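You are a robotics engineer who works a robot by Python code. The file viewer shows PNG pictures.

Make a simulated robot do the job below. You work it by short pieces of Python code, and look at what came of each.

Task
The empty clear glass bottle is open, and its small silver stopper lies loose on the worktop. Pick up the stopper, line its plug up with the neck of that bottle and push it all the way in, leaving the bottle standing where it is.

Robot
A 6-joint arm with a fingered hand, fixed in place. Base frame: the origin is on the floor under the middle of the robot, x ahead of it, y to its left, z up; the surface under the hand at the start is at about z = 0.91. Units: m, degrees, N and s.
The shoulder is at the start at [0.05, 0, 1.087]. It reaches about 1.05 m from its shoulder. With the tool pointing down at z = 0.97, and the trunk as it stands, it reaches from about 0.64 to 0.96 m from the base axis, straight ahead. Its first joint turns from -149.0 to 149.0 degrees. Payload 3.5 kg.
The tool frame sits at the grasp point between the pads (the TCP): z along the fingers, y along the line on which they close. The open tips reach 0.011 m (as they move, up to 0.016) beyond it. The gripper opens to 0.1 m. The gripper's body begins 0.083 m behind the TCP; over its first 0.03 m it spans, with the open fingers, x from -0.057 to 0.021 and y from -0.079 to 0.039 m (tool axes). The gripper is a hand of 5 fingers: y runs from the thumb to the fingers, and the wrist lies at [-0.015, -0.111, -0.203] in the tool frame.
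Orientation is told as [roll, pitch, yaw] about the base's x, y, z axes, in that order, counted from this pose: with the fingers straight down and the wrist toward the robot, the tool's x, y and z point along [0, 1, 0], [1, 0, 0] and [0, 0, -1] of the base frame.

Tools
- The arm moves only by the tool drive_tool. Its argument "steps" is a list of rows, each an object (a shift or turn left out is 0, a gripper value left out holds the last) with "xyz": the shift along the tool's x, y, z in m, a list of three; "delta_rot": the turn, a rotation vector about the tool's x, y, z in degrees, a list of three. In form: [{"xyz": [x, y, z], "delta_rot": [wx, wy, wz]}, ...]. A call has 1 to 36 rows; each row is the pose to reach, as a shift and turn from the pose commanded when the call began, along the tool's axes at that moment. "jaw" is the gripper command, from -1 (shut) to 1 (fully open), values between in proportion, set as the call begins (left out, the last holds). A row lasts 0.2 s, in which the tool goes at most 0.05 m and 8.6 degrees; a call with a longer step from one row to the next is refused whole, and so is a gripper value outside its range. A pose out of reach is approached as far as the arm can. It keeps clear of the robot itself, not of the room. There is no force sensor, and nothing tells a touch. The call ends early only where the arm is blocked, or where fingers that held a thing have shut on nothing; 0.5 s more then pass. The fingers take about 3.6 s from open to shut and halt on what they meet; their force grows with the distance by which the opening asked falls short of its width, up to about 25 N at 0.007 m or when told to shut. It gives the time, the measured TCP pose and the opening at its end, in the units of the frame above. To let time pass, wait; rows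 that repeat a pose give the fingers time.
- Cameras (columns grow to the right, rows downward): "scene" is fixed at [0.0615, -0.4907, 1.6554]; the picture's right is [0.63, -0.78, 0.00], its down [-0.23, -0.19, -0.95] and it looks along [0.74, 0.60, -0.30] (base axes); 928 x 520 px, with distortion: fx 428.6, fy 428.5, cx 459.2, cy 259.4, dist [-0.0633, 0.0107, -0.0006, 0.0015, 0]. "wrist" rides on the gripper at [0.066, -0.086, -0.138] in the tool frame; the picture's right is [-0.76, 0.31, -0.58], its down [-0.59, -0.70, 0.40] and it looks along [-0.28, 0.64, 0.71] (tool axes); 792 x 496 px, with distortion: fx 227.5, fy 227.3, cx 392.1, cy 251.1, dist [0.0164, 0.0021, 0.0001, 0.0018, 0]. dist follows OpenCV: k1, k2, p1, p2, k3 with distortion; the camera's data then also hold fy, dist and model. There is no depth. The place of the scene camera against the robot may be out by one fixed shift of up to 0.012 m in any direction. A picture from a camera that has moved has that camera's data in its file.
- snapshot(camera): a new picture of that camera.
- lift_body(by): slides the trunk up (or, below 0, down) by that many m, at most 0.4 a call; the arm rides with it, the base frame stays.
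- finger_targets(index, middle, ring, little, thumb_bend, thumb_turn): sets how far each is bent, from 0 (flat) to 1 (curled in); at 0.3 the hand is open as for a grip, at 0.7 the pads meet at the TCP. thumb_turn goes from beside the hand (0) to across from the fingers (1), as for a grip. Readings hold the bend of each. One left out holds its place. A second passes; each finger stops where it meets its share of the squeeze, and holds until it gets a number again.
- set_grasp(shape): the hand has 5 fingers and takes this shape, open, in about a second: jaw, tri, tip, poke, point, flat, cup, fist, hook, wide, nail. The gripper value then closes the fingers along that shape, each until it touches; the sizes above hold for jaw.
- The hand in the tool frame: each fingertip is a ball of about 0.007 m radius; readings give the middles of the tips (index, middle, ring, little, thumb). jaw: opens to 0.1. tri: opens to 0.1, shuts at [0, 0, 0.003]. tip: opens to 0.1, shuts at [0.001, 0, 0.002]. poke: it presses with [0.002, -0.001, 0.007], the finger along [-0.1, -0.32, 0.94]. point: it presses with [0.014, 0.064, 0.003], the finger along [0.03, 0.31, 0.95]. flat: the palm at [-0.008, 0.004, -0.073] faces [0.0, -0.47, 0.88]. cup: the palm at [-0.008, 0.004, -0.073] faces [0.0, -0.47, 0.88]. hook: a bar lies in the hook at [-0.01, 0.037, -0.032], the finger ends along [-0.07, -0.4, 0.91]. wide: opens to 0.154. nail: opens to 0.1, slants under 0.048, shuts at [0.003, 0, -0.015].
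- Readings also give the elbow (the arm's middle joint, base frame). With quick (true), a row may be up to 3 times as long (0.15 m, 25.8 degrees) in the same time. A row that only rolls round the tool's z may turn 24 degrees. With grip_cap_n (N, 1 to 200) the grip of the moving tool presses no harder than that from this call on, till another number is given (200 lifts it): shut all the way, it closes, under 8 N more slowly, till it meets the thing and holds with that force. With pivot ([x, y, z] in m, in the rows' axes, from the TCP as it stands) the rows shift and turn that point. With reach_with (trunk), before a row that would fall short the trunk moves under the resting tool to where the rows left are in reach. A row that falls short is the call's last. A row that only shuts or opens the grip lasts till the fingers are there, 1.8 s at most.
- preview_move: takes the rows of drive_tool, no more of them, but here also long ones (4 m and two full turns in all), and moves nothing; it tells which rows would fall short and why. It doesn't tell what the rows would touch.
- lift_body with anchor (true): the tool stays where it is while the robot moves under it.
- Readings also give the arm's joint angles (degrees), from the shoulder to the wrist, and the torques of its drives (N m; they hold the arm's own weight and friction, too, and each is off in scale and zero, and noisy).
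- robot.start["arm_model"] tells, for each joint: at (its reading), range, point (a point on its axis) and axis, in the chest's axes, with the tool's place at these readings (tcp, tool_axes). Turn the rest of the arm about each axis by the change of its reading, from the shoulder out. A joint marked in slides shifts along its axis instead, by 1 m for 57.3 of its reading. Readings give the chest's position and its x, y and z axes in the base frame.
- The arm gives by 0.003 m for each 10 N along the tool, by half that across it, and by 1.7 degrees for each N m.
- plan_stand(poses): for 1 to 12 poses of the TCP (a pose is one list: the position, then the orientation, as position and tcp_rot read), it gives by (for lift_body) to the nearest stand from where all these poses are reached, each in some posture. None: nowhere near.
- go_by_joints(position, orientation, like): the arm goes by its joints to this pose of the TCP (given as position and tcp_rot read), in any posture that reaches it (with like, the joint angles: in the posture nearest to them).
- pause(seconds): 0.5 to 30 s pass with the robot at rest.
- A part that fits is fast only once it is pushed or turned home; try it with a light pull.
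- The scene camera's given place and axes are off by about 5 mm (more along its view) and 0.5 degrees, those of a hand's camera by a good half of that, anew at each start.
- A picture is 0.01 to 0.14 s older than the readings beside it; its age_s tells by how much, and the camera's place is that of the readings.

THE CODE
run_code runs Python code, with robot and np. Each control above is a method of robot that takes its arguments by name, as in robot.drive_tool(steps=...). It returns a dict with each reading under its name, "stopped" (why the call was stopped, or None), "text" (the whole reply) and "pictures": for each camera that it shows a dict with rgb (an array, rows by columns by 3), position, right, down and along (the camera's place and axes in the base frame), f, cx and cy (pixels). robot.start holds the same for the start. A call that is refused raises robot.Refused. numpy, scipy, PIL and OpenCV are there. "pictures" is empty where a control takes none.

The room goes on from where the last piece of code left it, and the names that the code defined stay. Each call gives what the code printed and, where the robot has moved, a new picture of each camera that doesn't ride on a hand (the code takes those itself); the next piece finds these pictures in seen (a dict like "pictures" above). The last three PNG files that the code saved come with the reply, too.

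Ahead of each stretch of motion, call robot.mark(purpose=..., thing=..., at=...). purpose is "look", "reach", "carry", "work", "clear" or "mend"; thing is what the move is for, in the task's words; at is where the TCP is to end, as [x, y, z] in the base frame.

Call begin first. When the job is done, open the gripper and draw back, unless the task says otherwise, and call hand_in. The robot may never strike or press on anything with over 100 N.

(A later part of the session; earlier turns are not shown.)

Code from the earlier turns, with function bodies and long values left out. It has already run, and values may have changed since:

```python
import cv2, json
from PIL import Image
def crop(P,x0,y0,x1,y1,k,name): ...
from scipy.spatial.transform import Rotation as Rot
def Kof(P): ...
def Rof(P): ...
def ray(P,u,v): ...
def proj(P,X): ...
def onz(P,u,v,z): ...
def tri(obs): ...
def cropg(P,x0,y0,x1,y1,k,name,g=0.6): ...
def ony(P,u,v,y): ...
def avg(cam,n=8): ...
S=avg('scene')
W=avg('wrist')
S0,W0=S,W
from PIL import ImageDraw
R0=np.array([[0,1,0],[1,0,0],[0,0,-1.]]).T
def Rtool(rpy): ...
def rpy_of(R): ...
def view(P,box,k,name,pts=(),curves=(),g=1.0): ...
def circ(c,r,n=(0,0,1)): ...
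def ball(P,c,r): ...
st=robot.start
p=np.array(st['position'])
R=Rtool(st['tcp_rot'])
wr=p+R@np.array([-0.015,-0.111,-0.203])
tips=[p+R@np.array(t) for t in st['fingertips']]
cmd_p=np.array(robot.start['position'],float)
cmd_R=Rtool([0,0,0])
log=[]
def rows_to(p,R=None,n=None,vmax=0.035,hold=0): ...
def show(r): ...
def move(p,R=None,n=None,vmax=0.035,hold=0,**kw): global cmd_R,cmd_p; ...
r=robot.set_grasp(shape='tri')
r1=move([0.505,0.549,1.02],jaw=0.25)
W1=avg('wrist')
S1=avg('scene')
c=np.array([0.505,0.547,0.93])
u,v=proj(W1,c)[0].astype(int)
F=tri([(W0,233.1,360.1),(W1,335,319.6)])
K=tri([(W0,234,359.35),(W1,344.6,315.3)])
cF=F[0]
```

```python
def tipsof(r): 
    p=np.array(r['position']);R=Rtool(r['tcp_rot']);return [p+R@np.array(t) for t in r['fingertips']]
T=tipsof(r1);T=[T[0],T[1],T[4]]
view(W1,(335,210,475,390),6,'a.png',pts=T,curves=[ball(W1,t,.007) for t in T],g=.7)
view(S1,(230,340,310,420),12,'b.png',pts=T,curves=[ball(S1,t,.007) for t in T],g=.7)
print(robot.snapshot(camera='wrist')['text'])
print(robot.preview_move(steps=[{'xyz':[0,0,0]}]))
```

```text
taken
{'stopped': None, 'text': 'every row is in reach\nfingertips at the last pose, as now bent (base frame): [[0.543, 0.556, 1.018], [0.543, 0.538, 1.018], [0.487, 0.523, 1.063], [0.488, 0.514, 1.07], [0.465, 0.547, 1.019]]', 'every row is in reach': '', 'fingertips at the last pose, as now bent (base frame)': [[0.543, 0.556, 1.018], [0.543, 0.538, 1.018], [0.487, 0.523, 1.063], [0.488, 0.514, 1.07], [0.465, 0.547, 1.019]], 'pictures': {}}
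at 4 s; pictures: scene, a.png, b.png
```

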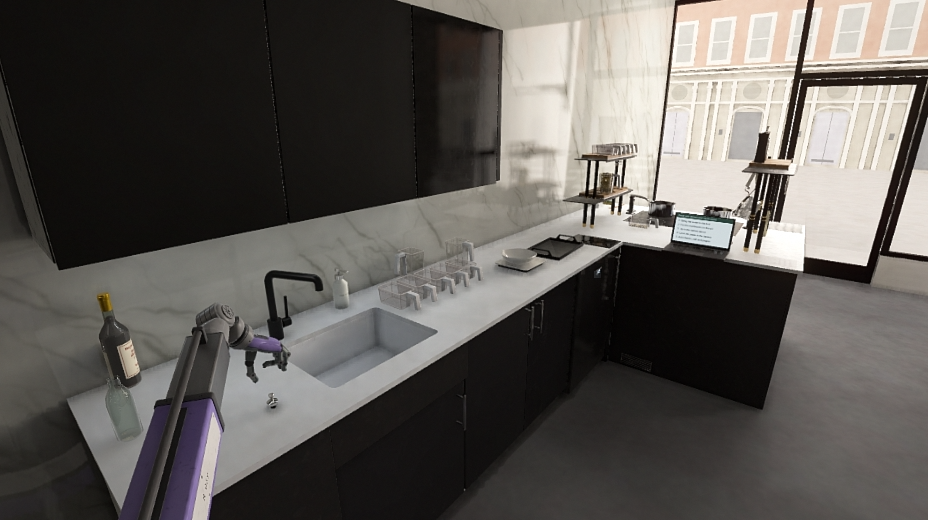

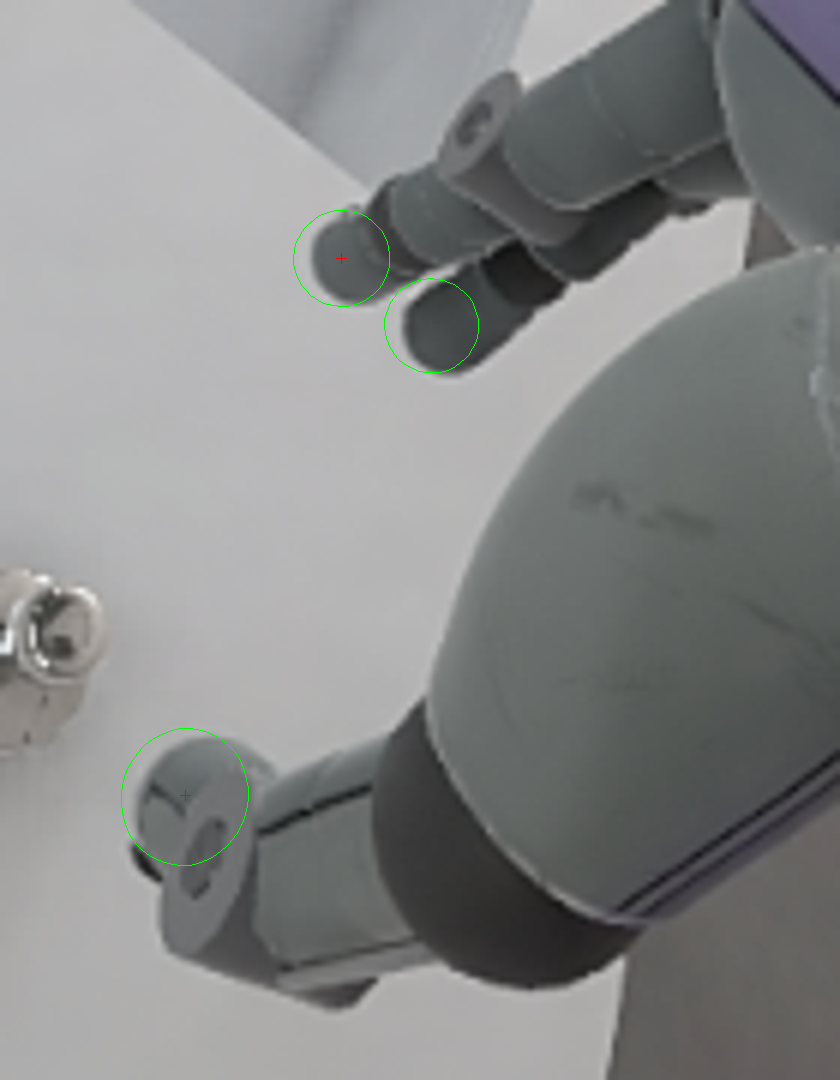

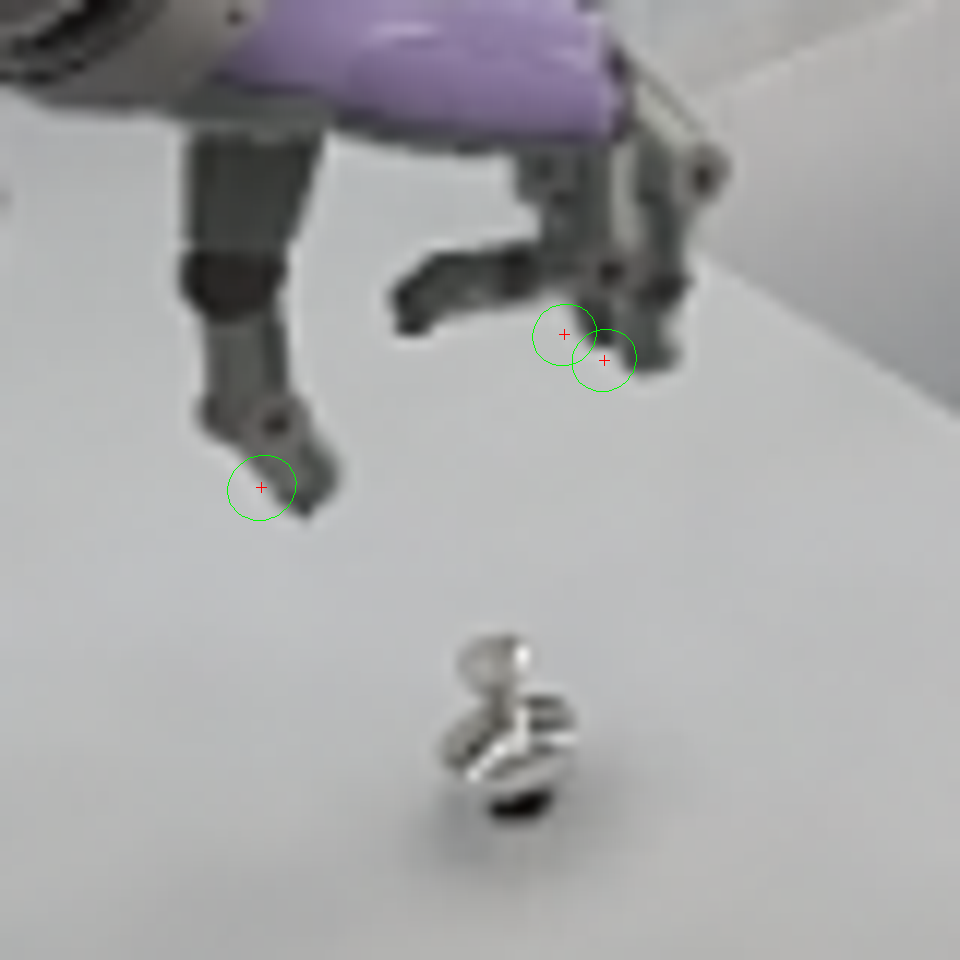

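```python
from scipy.optimize import least_squares
cmd_p=np.array([0.504,0.547,1.022])
camt=np.array([0.066,-0.086,-0.138])
Rc=Rot.from_matrix([R0.T@Rof(W0),R0.T@Rof(W1)]).mean().as_matrix();print(Rc.T)
def est(cmd,r,Wp,R=R0): return (2*np.array(cmd)+np.array(r['position'])+Wp['position']-R@camt)/4
poses={0:(est([0.5538,0.4952,1.2521],robot.start,W0),R0),1:(est(cmd_p,r1,W1),R0)};print(poses[0][0],poses[1][0])
def mk(P,pos,Rm): 
    Q=dict(P);Q['position']=pos;Q['right'],Q['down'],Q['along']=Rm.T;return Q
rv=lambda v:Rot.from_rotvec(np.radians(v)).as_matrix()
RS=Rot.from_matrix(Rof(S0)).as_matrix()
# obs: (cam,pose id,point function,u,v,sigma)
def tipf(i,t): return lambda m:m['pose'][i][0]+m['pose'][i][1]@np.array(t)
ft=r1['fingertips']
obs=[('w',1,tipf(1,ft[0]),394.2,252.5,.6),('w',1,tipf(1,ft[1]),409.3,264.3,.6),('w',1,tipf(1,ft[4]),367.8,343.3,.8),
('s',1,tipf(1,ft[4]),254.9,379.3,.5),('s',1,tipf(1,ft[1]),283.5,368.25,.5),('s',0,tipf(0,robot.start['fingertips'][4]),261.9,300.9,.6)]
fl=lambda m:np.array([m['sx'],m['sy'],m['zf']]);kn=lambda m:np.array([m['sx'],m['sy'],m['zk']]);pl=lambda m:np.array([m['sx'],m['sy'],m['zt']])
obs+=[('w',0,fl,233.1,360.1,.4),('w',0,kn,234,359.35,.5),('w',1,fl,334.4,319.9,.4),('w',1,kn,344.6,315.3,.5),('s',0,fl,271.8,401.4,.3),('s',0,kn,270.8,394.8,.3),('s',0,pl,272.8,406.7,.5)]
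free={'sx':(.502,.02),'sy':(.547,.02),'zf':(.927,.02),'zk':(.95,.02),'zt':(.91,.004)}
def model(x):
    m={'S':mk(S0,S0['position']+x[0:3]*.008,rv(x[3:6]*.4)@RS),'ct':camt+x[6:9]*.002,'cR':rv(x[9:12]*.25)@Rc,'pose':{},'W':{}}
    k=12
    for i,(p,R) in poses.items():
        p2=p+x[k:k+3]*.0006;R2=rv(x[k+3:k+6]*.08)@R;k+=6
        m['pose'][i]=(p2,R2);m['W'][i]=mk(Wp[i],p2+R2@m['ct'],R2@m['cR'])
    for n,(a,s) in free.items(): m[n]=a+s*x[k];k+=1
    return m
Wp={0:W0,1:W1};extra=[]
def resid(x):
    m=model(x);o=[x]
    for c,i,f,u,v,s in obs:
        o.append((proj(m['S'] if c=='s' else m['W'][i],f(m))[0]-[u,v])/s)
    for e in extra:o.append(np.atleast_1d(e(m)))
    return np.concatenate(o)
def solve():
    n=12+6*len(poses)+len(free);r=least_squares(resid,np.zeros(n));m=model(r.x);C=np.linalg.inv(r.jac.T@r.jac);sd=np.sqrt(np.diag(C))
    print('cams',r.x[:12]);print({k:(round(m[k],4),round(sd[n-len(free)+j]*free[k][1],4)) for j,k in enumerate(free)});print('res',np.round(r.fun[n:n+2*len(obs)],1),'cost',r.cost);return m
M=solve()
```

```text
[[-0.7563  0.3066 -0.5779]
 [-0.5895 -0.7025  0.3987]
 [-0.2838  0.6422  0.7121]]
[0.5539 0.4957 1.2514] [0.503  0.547  1.0221]
cams [-0.2793 -0.075   0.2339  0.1938  0.9522  0.354   0.0406 -0.4366  0.632
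  0.5893  0.4671 -0.255 ]
{'sx': (np.float64(0.4995), np.float64(0.0009)), 'sy': (np.float64(0.5493), np.float64(0.0008)), 'zf': (np.float64(0.927), np.float64(0.0014)), 'zk': (np.float64(0.9502), np.float64(0.0013)), 'zt': (np.float64(0.9102), np.float64(0.0019))}
res [-0.3  0.5 -0.4 -0.4  0.4  0.2  0.3 -0.6 -0.3  0.1  0.4 -0.2 -0.5  0.2
  0.3 -0.2  0.9 -0.3 -0.7  0.1  0.3  0.9 -0.6 -0.5  0.   0. ] cost 4.124661427159953
at 4 s; pictures: none, as the robot has not moved
```

```python
robot.mark(purpose='reach',thing='small silver stopper',at=[0.4998,0.5493,0.9315])
r2=move([0.4998,0.5493,0.9315],n=7,jaw=-0.1)
W2=avg('wrist');S2=avg('scene');print(W2['position']-R0@camt)
poses[2]=(est(cmd_p,r2,W2),R0);Wp[2]=W2
M=solve()
T=[tipf(2,r2['fingertips'][j])(M) for j in (0,1,4)]
view(M['W'][2],(350,245,440,345),10,'a.png',g=.8)
view(M['W'][2],(350,245,440,345),10,'b.png',pts=T,curves=[ball(M['W'][2],t,.007) for t in T]+[circ(fl(M),.016),circ(kn(M),.008)],g=.8)
def SS(P): Q=dict(M['S']);Q['rgb']=P['rgb'];return Q
view(SS(S2),(245,375,300,420),18,'c.png',pts=T,g=.8)
```

```text
cmd [0.4998 0.5493 0.9315]
{'stopped': None, 'time_s': 6.0, 'position': [0.4995, 0.5492, 0.9314], 'tcp_rot': [0.0, 0.0, 0.1], 'finger_gap': 0.0423, 'bend': [0.52, 0.52, 0.94, 0.96, 0.52, 1.0], 'fingertips': [[0.0089, 0.029, 0.004], [-0.0089, 0.0295, 0.0042], [-0.0231, -0.0169, -0.041], [-0.0325, -0.0168, -0.0486], [-0.0006, -0.0304, 0.0022]], 'joint angles': [-57.6, 94.5, 0.0, 8.7, -31.7, -74.9, 60.6], 'joint torques': [-0.23, 16.95, 0.7, 3.96, -0.68, 0.33, 0.04], 'chest position': [0.0012, 0.0018, 1.0866]}
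[0.4981 0.5504 0.9319]
cams [-0.2793 -0.075   0.2339  0.1938  0.9522  0.354   0.0406 -0.4366  0.632
  0.5893  0.4671 -0.255 ]
{'sx': (np.float64(0.4995), np.float64(0.0009)), 'sy': (np.float64(0.5493), np.float64(0.0008)), 'zf': (np.float64(0.927), np.float64(0.0014)), 'zk': (np.float64(0.9502), np.float64(0.0013)), 'zt': (np.float64(0.9102), np.float64(0.0019))}
res [-0.3  0.5 -0.4 -0.4  0.4  0.2  0.3 -0.6 -0.3  0.1  0.4 -0.2 -0.5  0.2
  0.3 -0.2  0.9 -0.3 -0.7  0.1  0.3  0.9 -0.6 -0.5  0.   0. ] cost 4.124661427228559
at 6 s; pictures: scene, a.png, b.png, c.png
```

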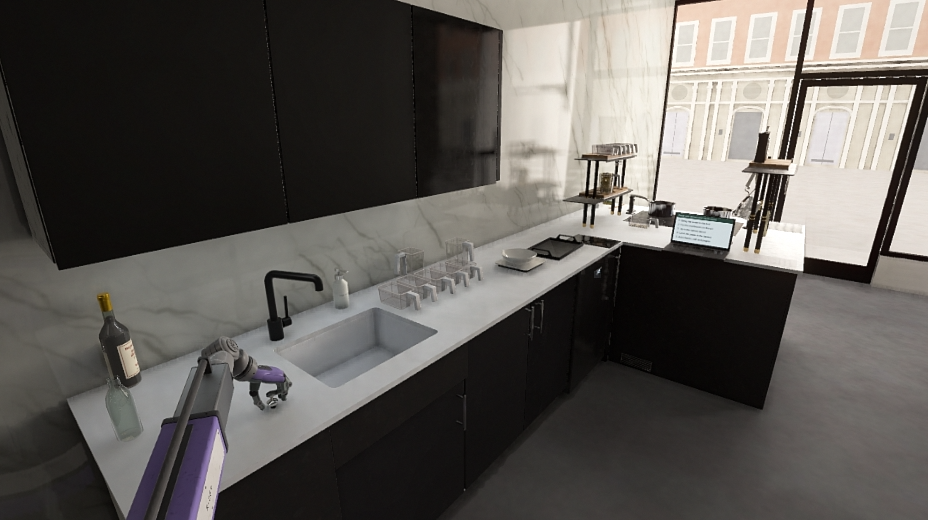

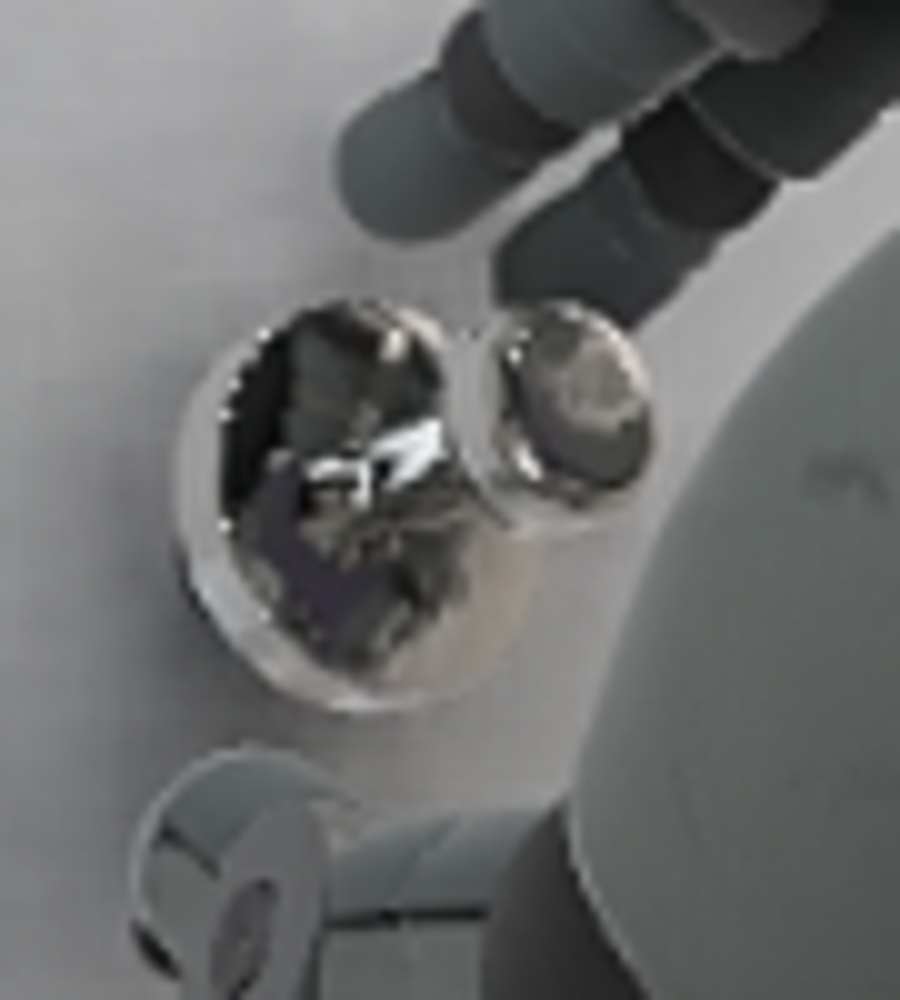

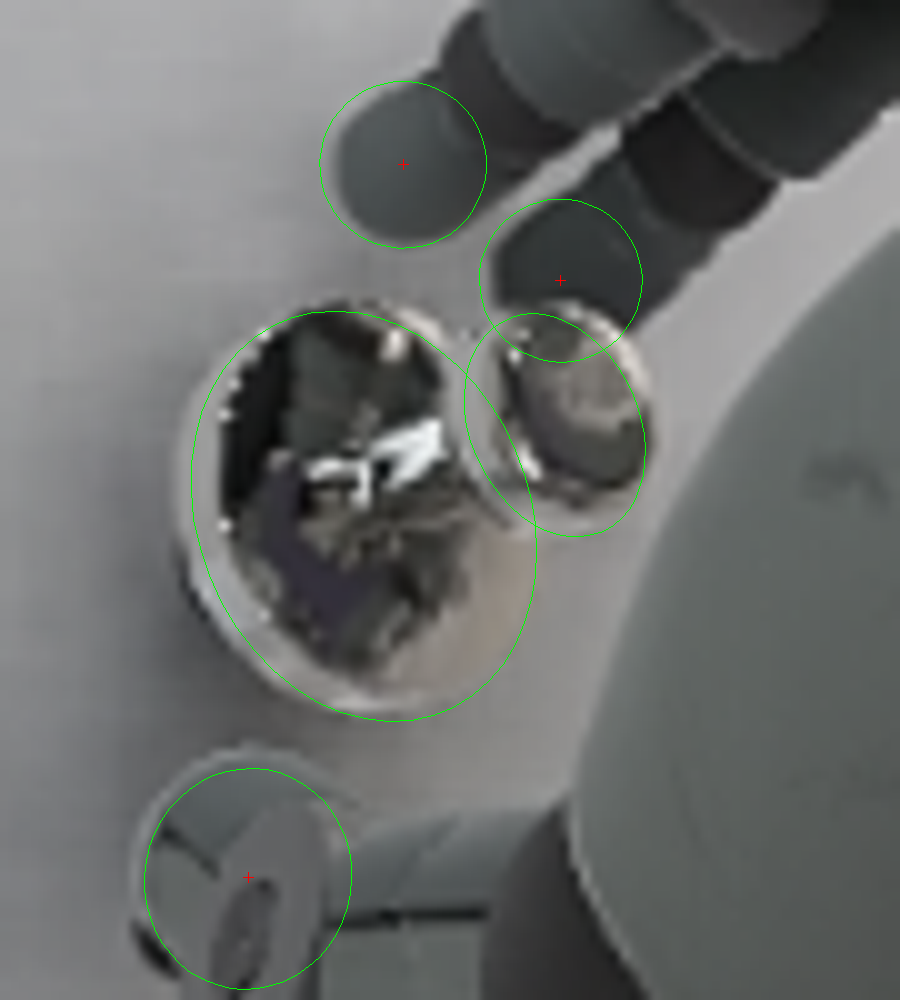

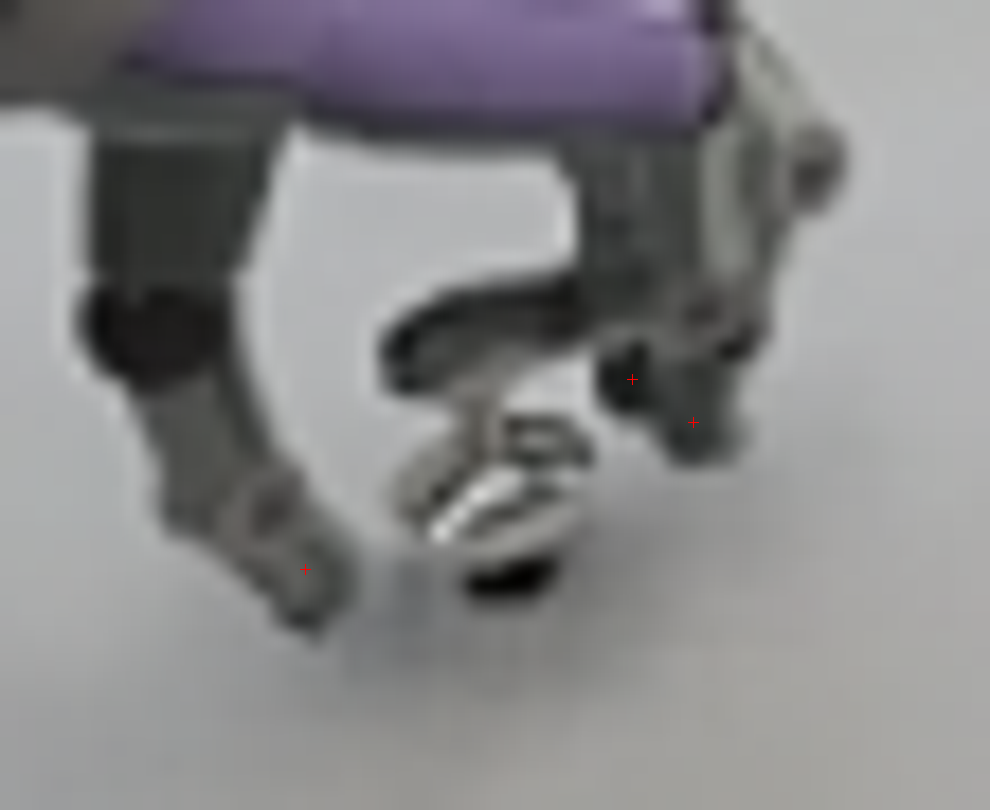

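```python
f2=r2['fingertips']
obs+=[('w',2,fl,385.5,295.0,.3),('w',2,kn,405,286.3,.5),('w',2,tipf(2,f2[0]),391.1,260.5,.8),('w',2,tipf(2,f2[4]),373.3,330.2,1.2),
('s',2,tipf(2,f2[4]),261.6,406.8,.5),('s',2,tipf(2,f2[1]),283.2,398.0,.5)]
M=solve()
p,R=M['pose'][2];print(p,'flange in tool',R.T@(fl(M)-p),'knob',R.T@(kn(M)-p))
view(M['W'][2],(350,245,440,345),10,'b.png',curves=[circ(fl(M)+[0,0,.0025],.016),circ(fl(M)-[0,0,.0025],.016),circ(kn(M),.008)],g=.8)
```

```text
cams [-0.2243  0.0309  0.1878  0.2778  1.1171  0.2883 -0.0505 -0.5942  0.5247
  0.6617  0.685  -0.5121]
{'sx': (np.float64(0.4992), np.float64(0.0006)), 'sy': (np.float64(0.5497), np.float64(0.0006)), 'zf': (np.float64(0.9267), np.float64(0.0009)), 'zk': (np.float64(0.9506), np.float64(0.0009)), 'zt': (np.float64(0.9104), np.float64(0.0017))}
res [-0.2  0.3 -0.3 -0.6  0.5 -0.2  0.4 -0.4 -0.2  0.2  0.5 -0.2 -0.6  0.1
  0.3 -0.4  0.5 -0.2 -0.4 -0.1  0.3  1.5 -0.8 -0.7 -0.   0.   0.6  0.2
 -0.5 -0.3 -1.5  0.4  0.9  1.4  0.2 -1.   0.   0.2] cost 8.62141097520652
[0.4993 0.5492 0.9316] flange in tool [ 0.0005 -0.0001  0.0049] knob [ 0.0005 -0.0001 -0.0191]
at 6 s; pictures: b.png
```

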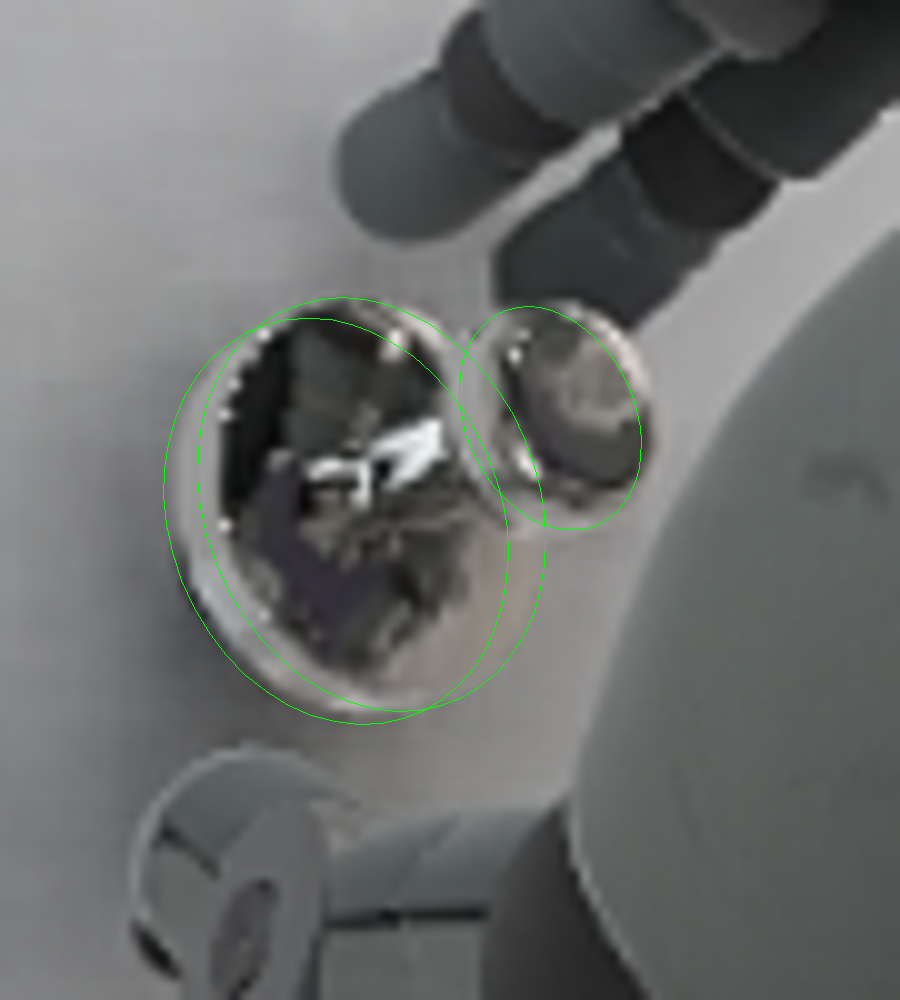

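```python
robot.mark(purpose='reach',thing='small silver stopper',at=[0.4996,0.5497,0.9308])
r3=move([0.4996,0.5497,0.9308],n=1,hold=4,jaw=-1,grip_cap_n=7)
W3=avg('wrist');S3=avg('scene');print(W3['position']-R0@camt)
def TC(P): return mk(P,M['ct'],M['cR'])   # wrist camera in the tool frame
view(TC(W3),(350,245,440,345),10,'a.png',g=.8)
view(SS(S3),(245,375,300,420),18,'c.png',g=.8)
```

```text
cmd [0.4996 0.5497 0.9308]
{'stopped': None, 'time_s': 8.6, 'position': [0.5, 0.5498, 0.93], 'tcp_rot': [0.0, 0.0, 0.0], 'finger_gap': 0.0241, 'bend': [0.64, 0.63, 1.0, 1.0, 0.57, 1.0], 'fingertips': [[0.0092, 0.0155, 0.004], [-0.0089, 0.0167, 0.0041], [-0.023, -0.0191, -0.0519], [-0.0319, -0.0174, -0.0599], [-0.0004, -0.0242, 0.0032]], 'joint angles': [-57.6, 94.4, 0.0, 8.7, -31.7, -74.9, 60.7], 'joint torques': [-0.2, 16.51, 0.64, 3.7, -0.74, 0.41, 0.06], 'chest position': [0.0012, 0.0018, 1.0866]}
[0.497  0.55   0.9301]
at 9 s; pictures: scene, a.png, c.png
```

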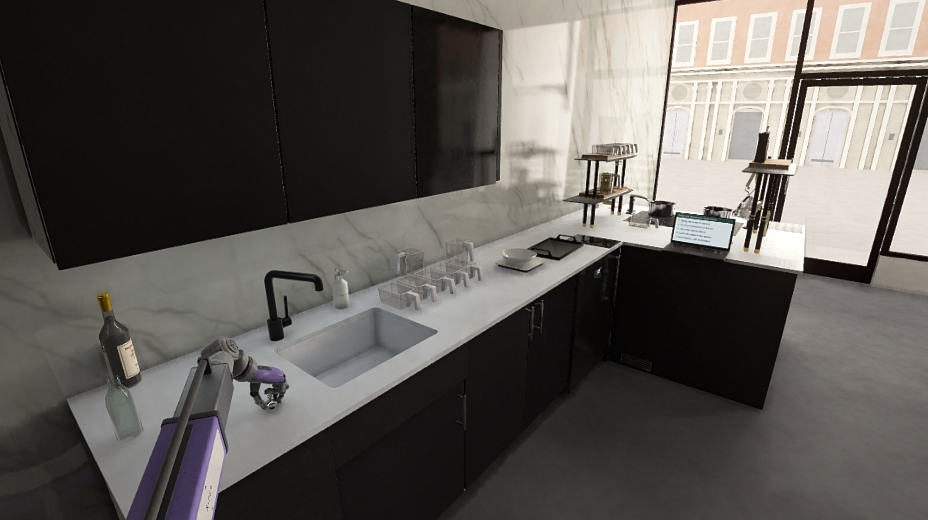

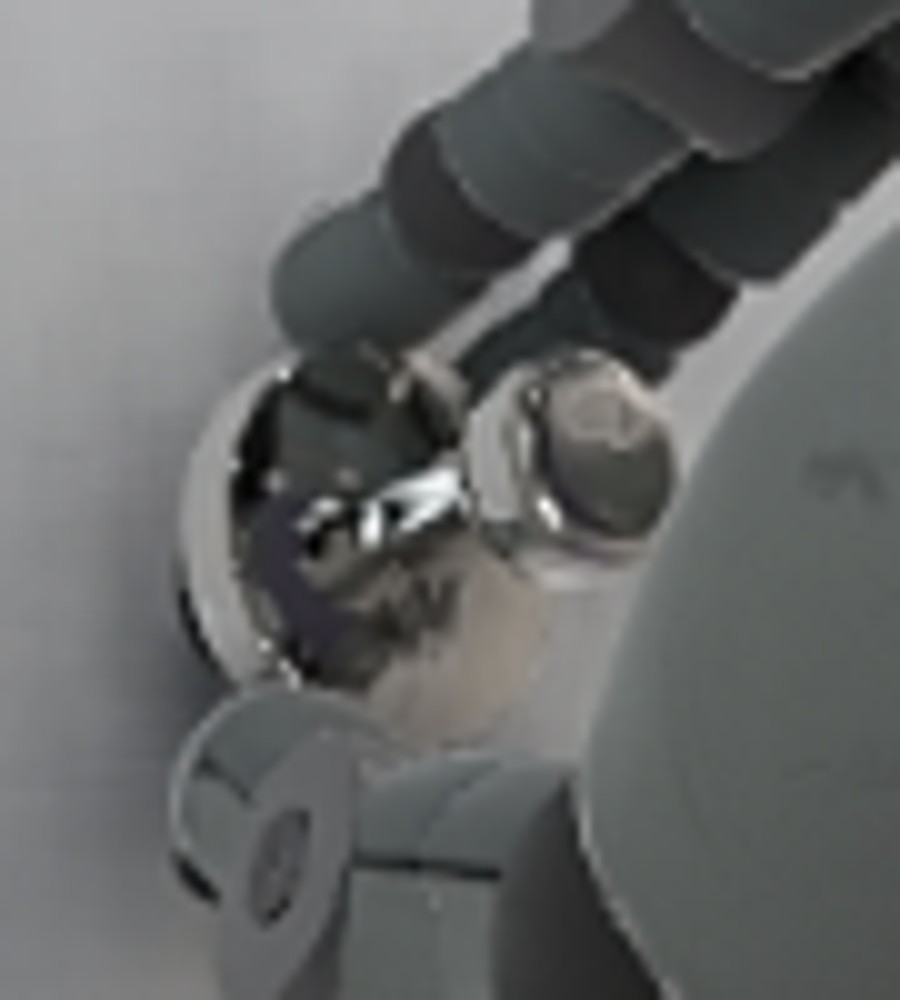

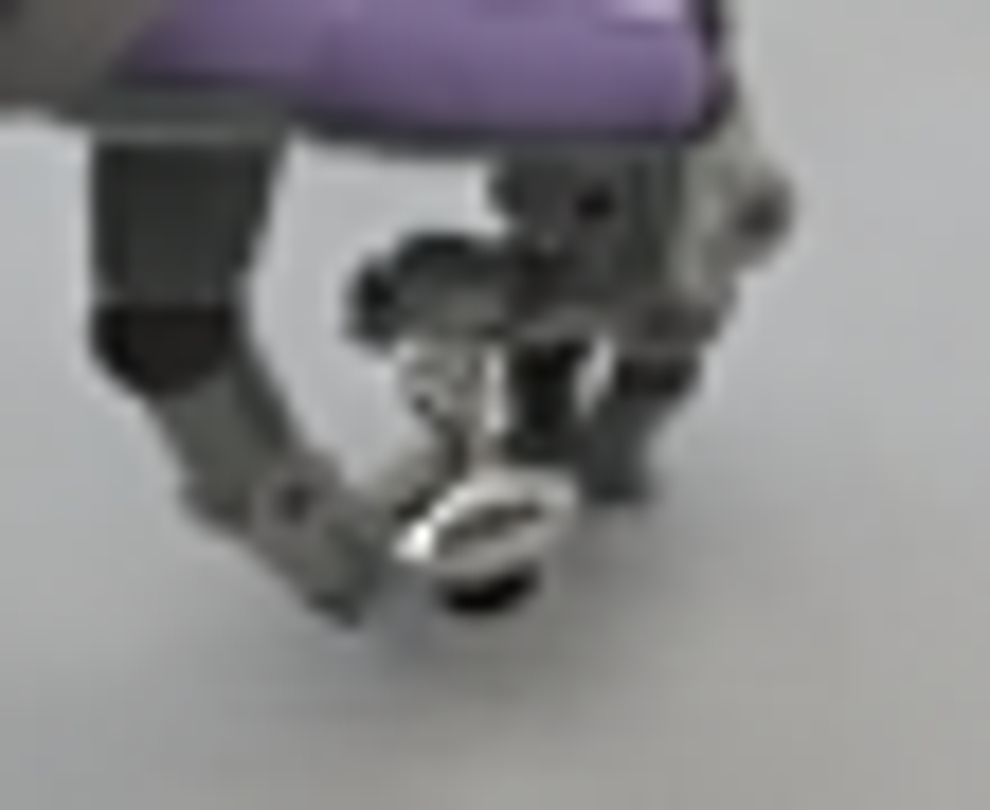

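```python
b=onz(M['S'],130.1,434.7,.912);print(b,ony(M['S'],111.7,376.8,b[1]))
for y in (.70,.72,.74,.76):print(ony(M['S'],111.7,376.8,y),ony(M['S'],130.1,434.7,y))
m_=ony(M['S'],111.7,376.8,b[1])
view(SS(S3),(95,365,155,445),12,'a.png',g=.8,curves=[circ(b,.031),circ(m_,.0125)])
view(SS(S3),(95,365,155,445),12,'b.png',g=.8)
```

```text
[0.1911 0.7216 0.912 ] [0.1907 0.7216 1.0854]
[0.1884 0.7    1.0956] [0.1887 0.7    0.9253]
[0.1905 0.72   1.0862] [0.1909 0.72   0.913 ]
[0.1927 0.74   1.0767] [0.1931 0.74   0.9007]
[0.1949 0.76   1.0673] [0.1952 0.76   0.8884]
at 9 s; pictures: a.png, b.png
```

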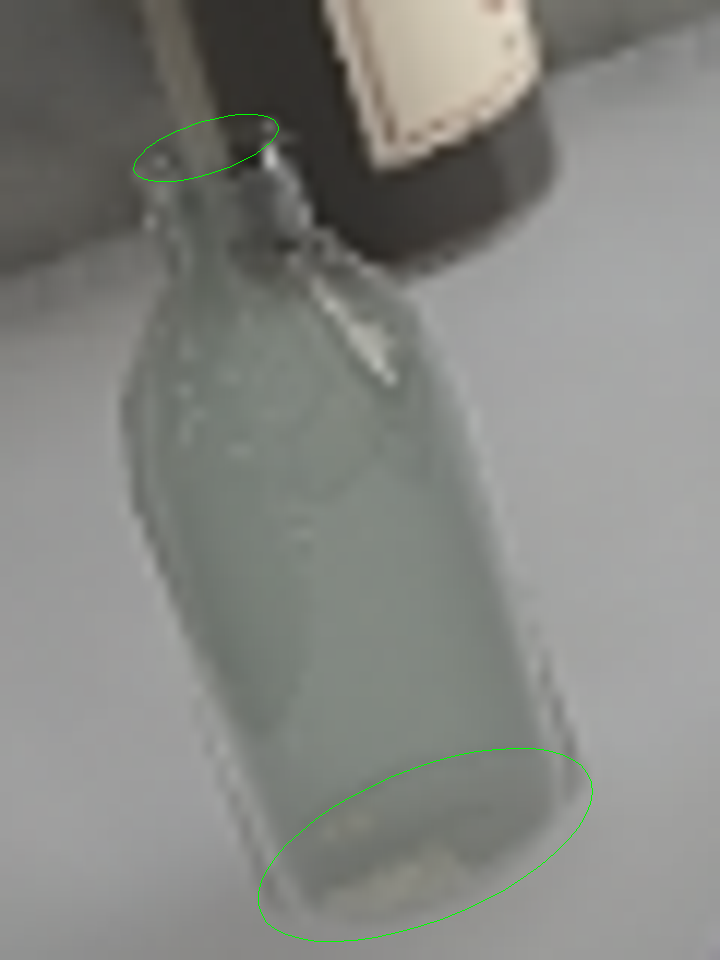

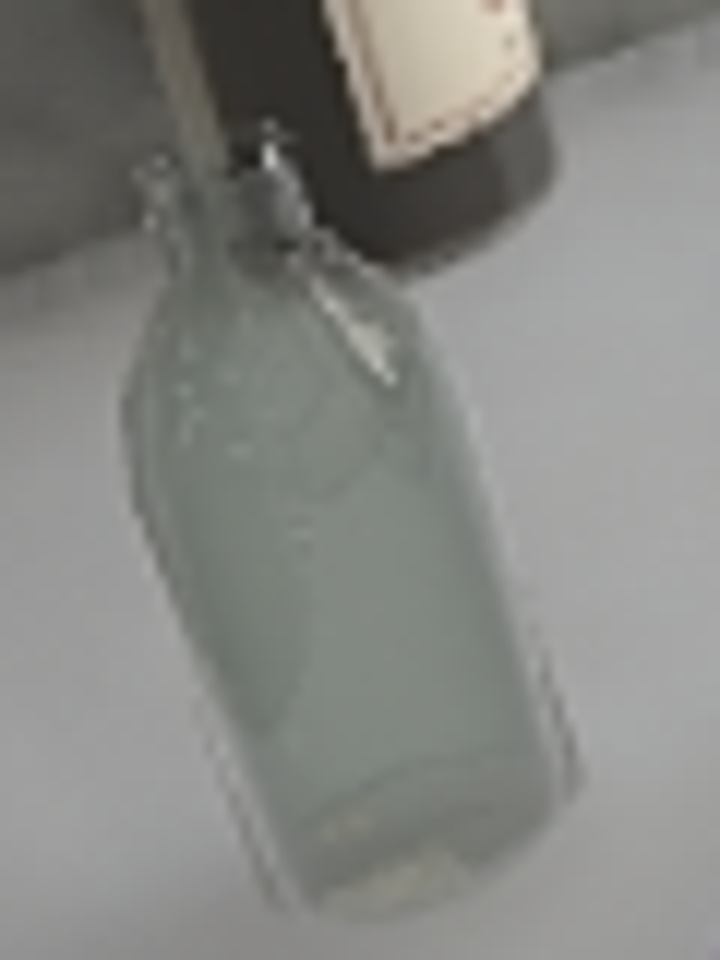

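```python
bb=ony(M['S'],32,236.5,1.055);ff=onz(M['S'],54.3,262.5,bb[2]);print(bb,ff,ony(M['S'],59,269.5,ff[1]-.02))
def path(ctrl,n,R=None,**kw):
    global cmd_p,cmd_R
    from math import comb
    R=cmd_R if R is None else R
    C=[cmd_p]+[np.array(c,float) for c in ctrl];N=len(C)-1;w=Rot.from_matrix(cmd_R.T@R).as_rotvec(degrees=True)
    t=np.arange(1,n+1)/n;s=3*t*t-2*t**3
    rows=[{'xyz':(cmd_R.T@(sum(comb(N,i)*k**i*(1-k)**(N-i)*C[i] for i in range(N+1))-cmd_p)).tolist(),'delta_rot':(w*k).tolist()} for k in s]
    r=robot.drive_tool(steps=rows,**kw);cmd_p=C[-1];cmd_R=R;log.append((cmd_p.copy(),r));print('cmd',cmd_p);show(r);return r
robot.mark(purpose='carry',thing='small silver stopper',at=[0.194,0.725,1.112])
r4=path([[0.4996,0.5497,1.09],[0.285,0.668,1.112]],14,grip_cap_n=12)
W4=avg('wrist');S4=avg('scene');print(W4['position']-R0@camt)
poses[4]=(est(cmd_p,r4,W4),R0);Wp[4]=W4
view(W4,(0,0,792,496),1.5,'a.png',pts=[m_])
view(TC(W4),(350,245,440,345),10,'b.png',g=.8)
u,v=proj(W4,m_)[0].astype(int);print(u,v)
view(W4,(u-60,v-60,u+60,v+60),8,'c.png')
```

```text
[0.1448 1.055  1.3976] [0.1475 0.6887 1.3976] [0.1502 0.6687 1.3855]
cmd [0.285 0.668 1.112]
{'stopped': None, 'time_s': 12.3, 'position': [0.2847, 0.6684, 1.1119], 'tcp_rot': [0.0, 0.0, 0.1], 'finger_gap': 0.0224, 'bend': [0.65, 0.63, 1.0, 1.0, 0.58, 1.0], 'fingertips': [[0.0078, 0.0146, 0.0043], [-0.0087, 0.0153, 0.0042], [-0.0241, -0.0202, -0.0553], [-0.0321, -0.0179, -0.0621], [-0.0004, -0.0242, 0.0032]], 'joint angles': [-79.2, 109.1, 0.0, 12.6, -36.7, -98.9, 70.0], 'joint torques': [-0.26, 17.31, 0.76, 10.22, -0.82, 0.29, 0.03], 'chest position': [0.0003, 0.0017, 1.0864]}
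[0.2831 0.6672 1.1141]
216 403
at 12 s; pictures: scene, a.png, b.png, c.png
```

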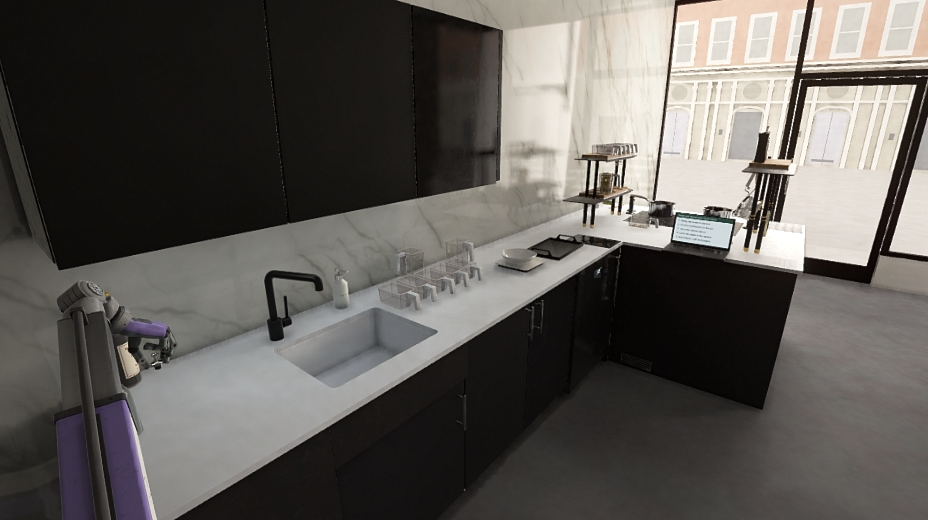

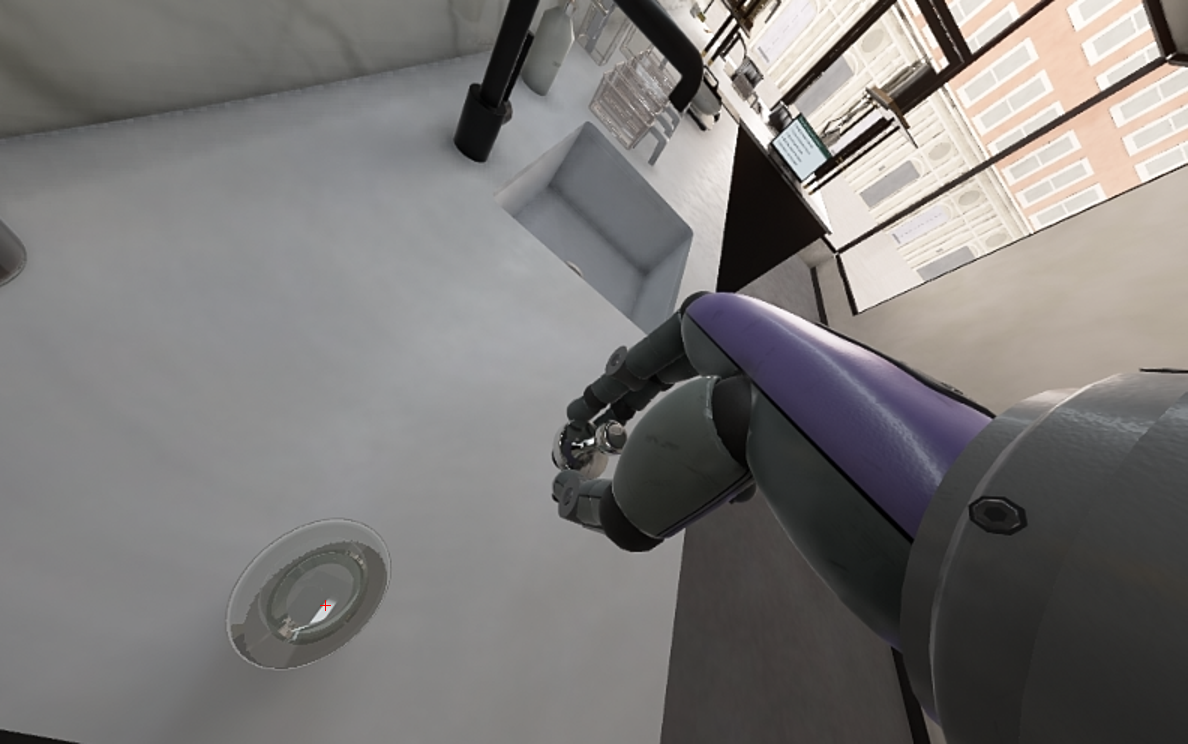

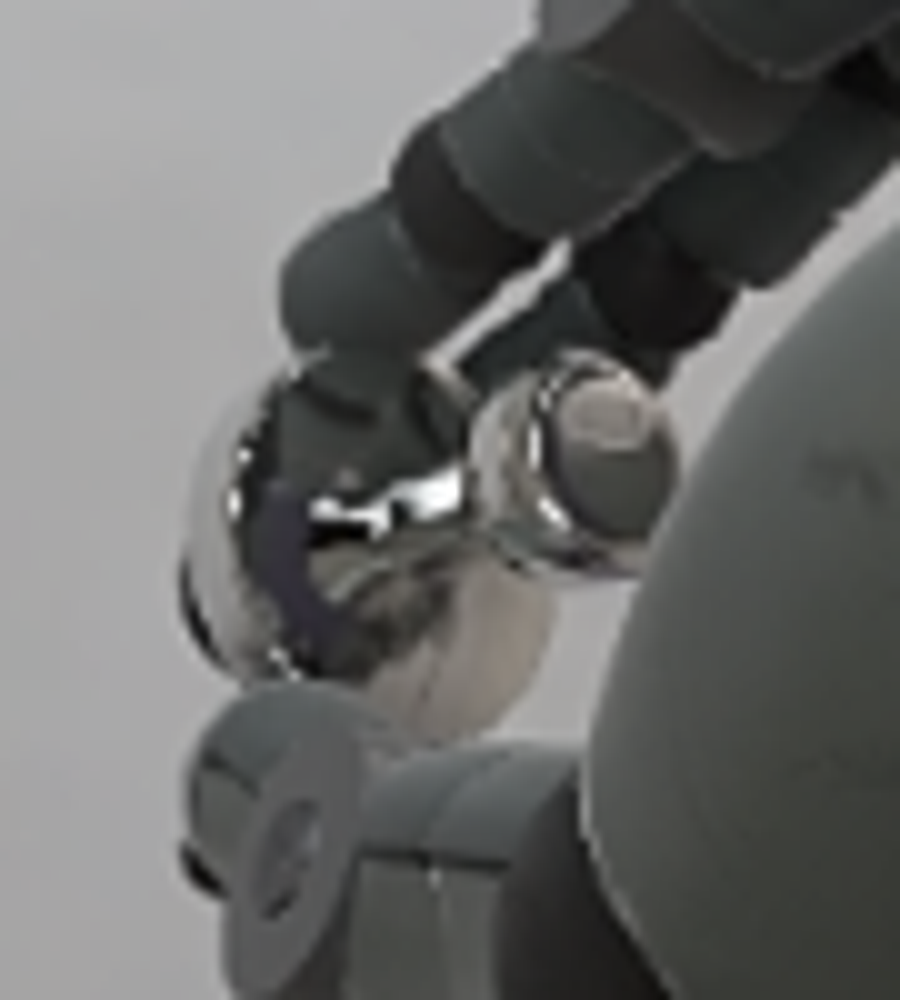

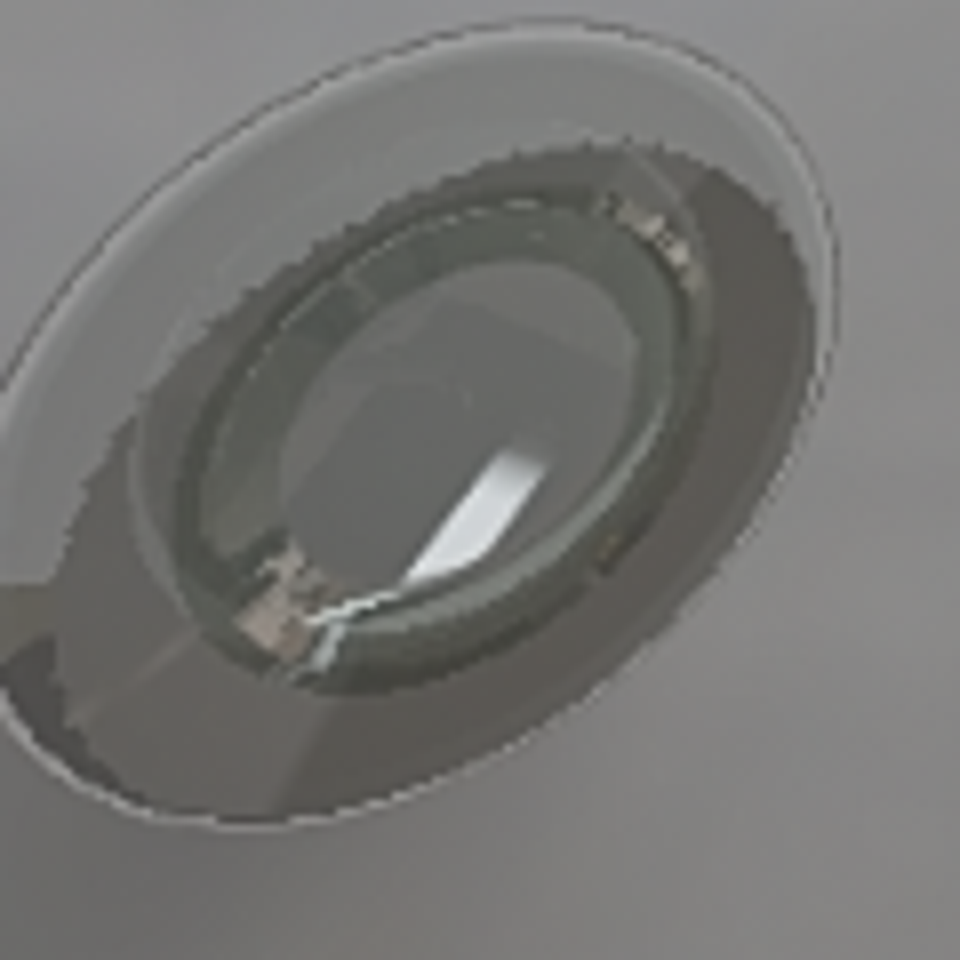

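```python
M=solve()
def rect(P,c,half,name,N=1000,circles=(),lo=None,hi=None):
    g=(np.arange(N)+.5)/N*2*half-half;X,Y=np.meshgrid(c[0]+g,c[1]-g)
    uv=proj(P,np.c_[X.ravel(),Y.ravel(),np.full(N*N,c[2])]).reshape(N,N,2).astype(np.float32)
    a=cv2.remap(np.asarray(P['rgb'],np.float32),uv[...,0],uv[...,1],cv2.INTER_CUBIC)
    lo=np.percentile(a,.5) if lo is None else lo;hi=np.percentile(a,98) if hi is None else hi
    im=Image.fromarray(np.clip((a-lo)/(hi-lo)*255,0,255).astype(np.uint8));d=ImageDraw.Draw(im);k=N/2/half
    for x,y,r in circles:
        u=N/2+(x-c[0])*k;v=N/2-(y-c[1])*k;d.ellipse((u-r*k,v-r*k,u+r*k,v+r*k),outline='red')
    im.save(name);return a
print(M['W'][4]['position'])
a=rect(M['W'][4],[0.19,0.73,1.084],.03,'a.png')
view(SS(S4),(135,335,185,380),20,'c.png',g=.8)
```

```text
cams [-0.2243  0.0309  0.1878  0.2778  1.117   0.2883 -0.0505 -0.5942  0.5247
  0.6617  0.685  -0.5121]
{'sx': (np.float64(0.4992), np.float64(0.0006)), 'sy': (np.float64(0.5497), np.float64(0.0006)), 'zf': (np.float64(0.9267), np.float64(0.0009)), 'zk': (np.float64(0.9506), np.float64(0.0009)), 'zt': (np.float64(0.9104), np.float64(0.0017))}
res [-0.2  0.3 -0.3 -0.6  0.5 -0.2  0.4 -0.4 -0.2  0.2  0.5 -0.2 -0.6  0.1
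  0.3 -0.4  0.5 -0.2 -0.4 -0.1  0.3  1.5 -0.8 -0.7 -0.   0.   0.6  0.2
 -0.5 -0.3 -1.5  0.4  0.9  1.4  0.2 -1.   0.   0.2] cost 8.621410974976454
[0.1973 0.7338 1.2495]
at 12 s; pictures: a.png, c.png
```

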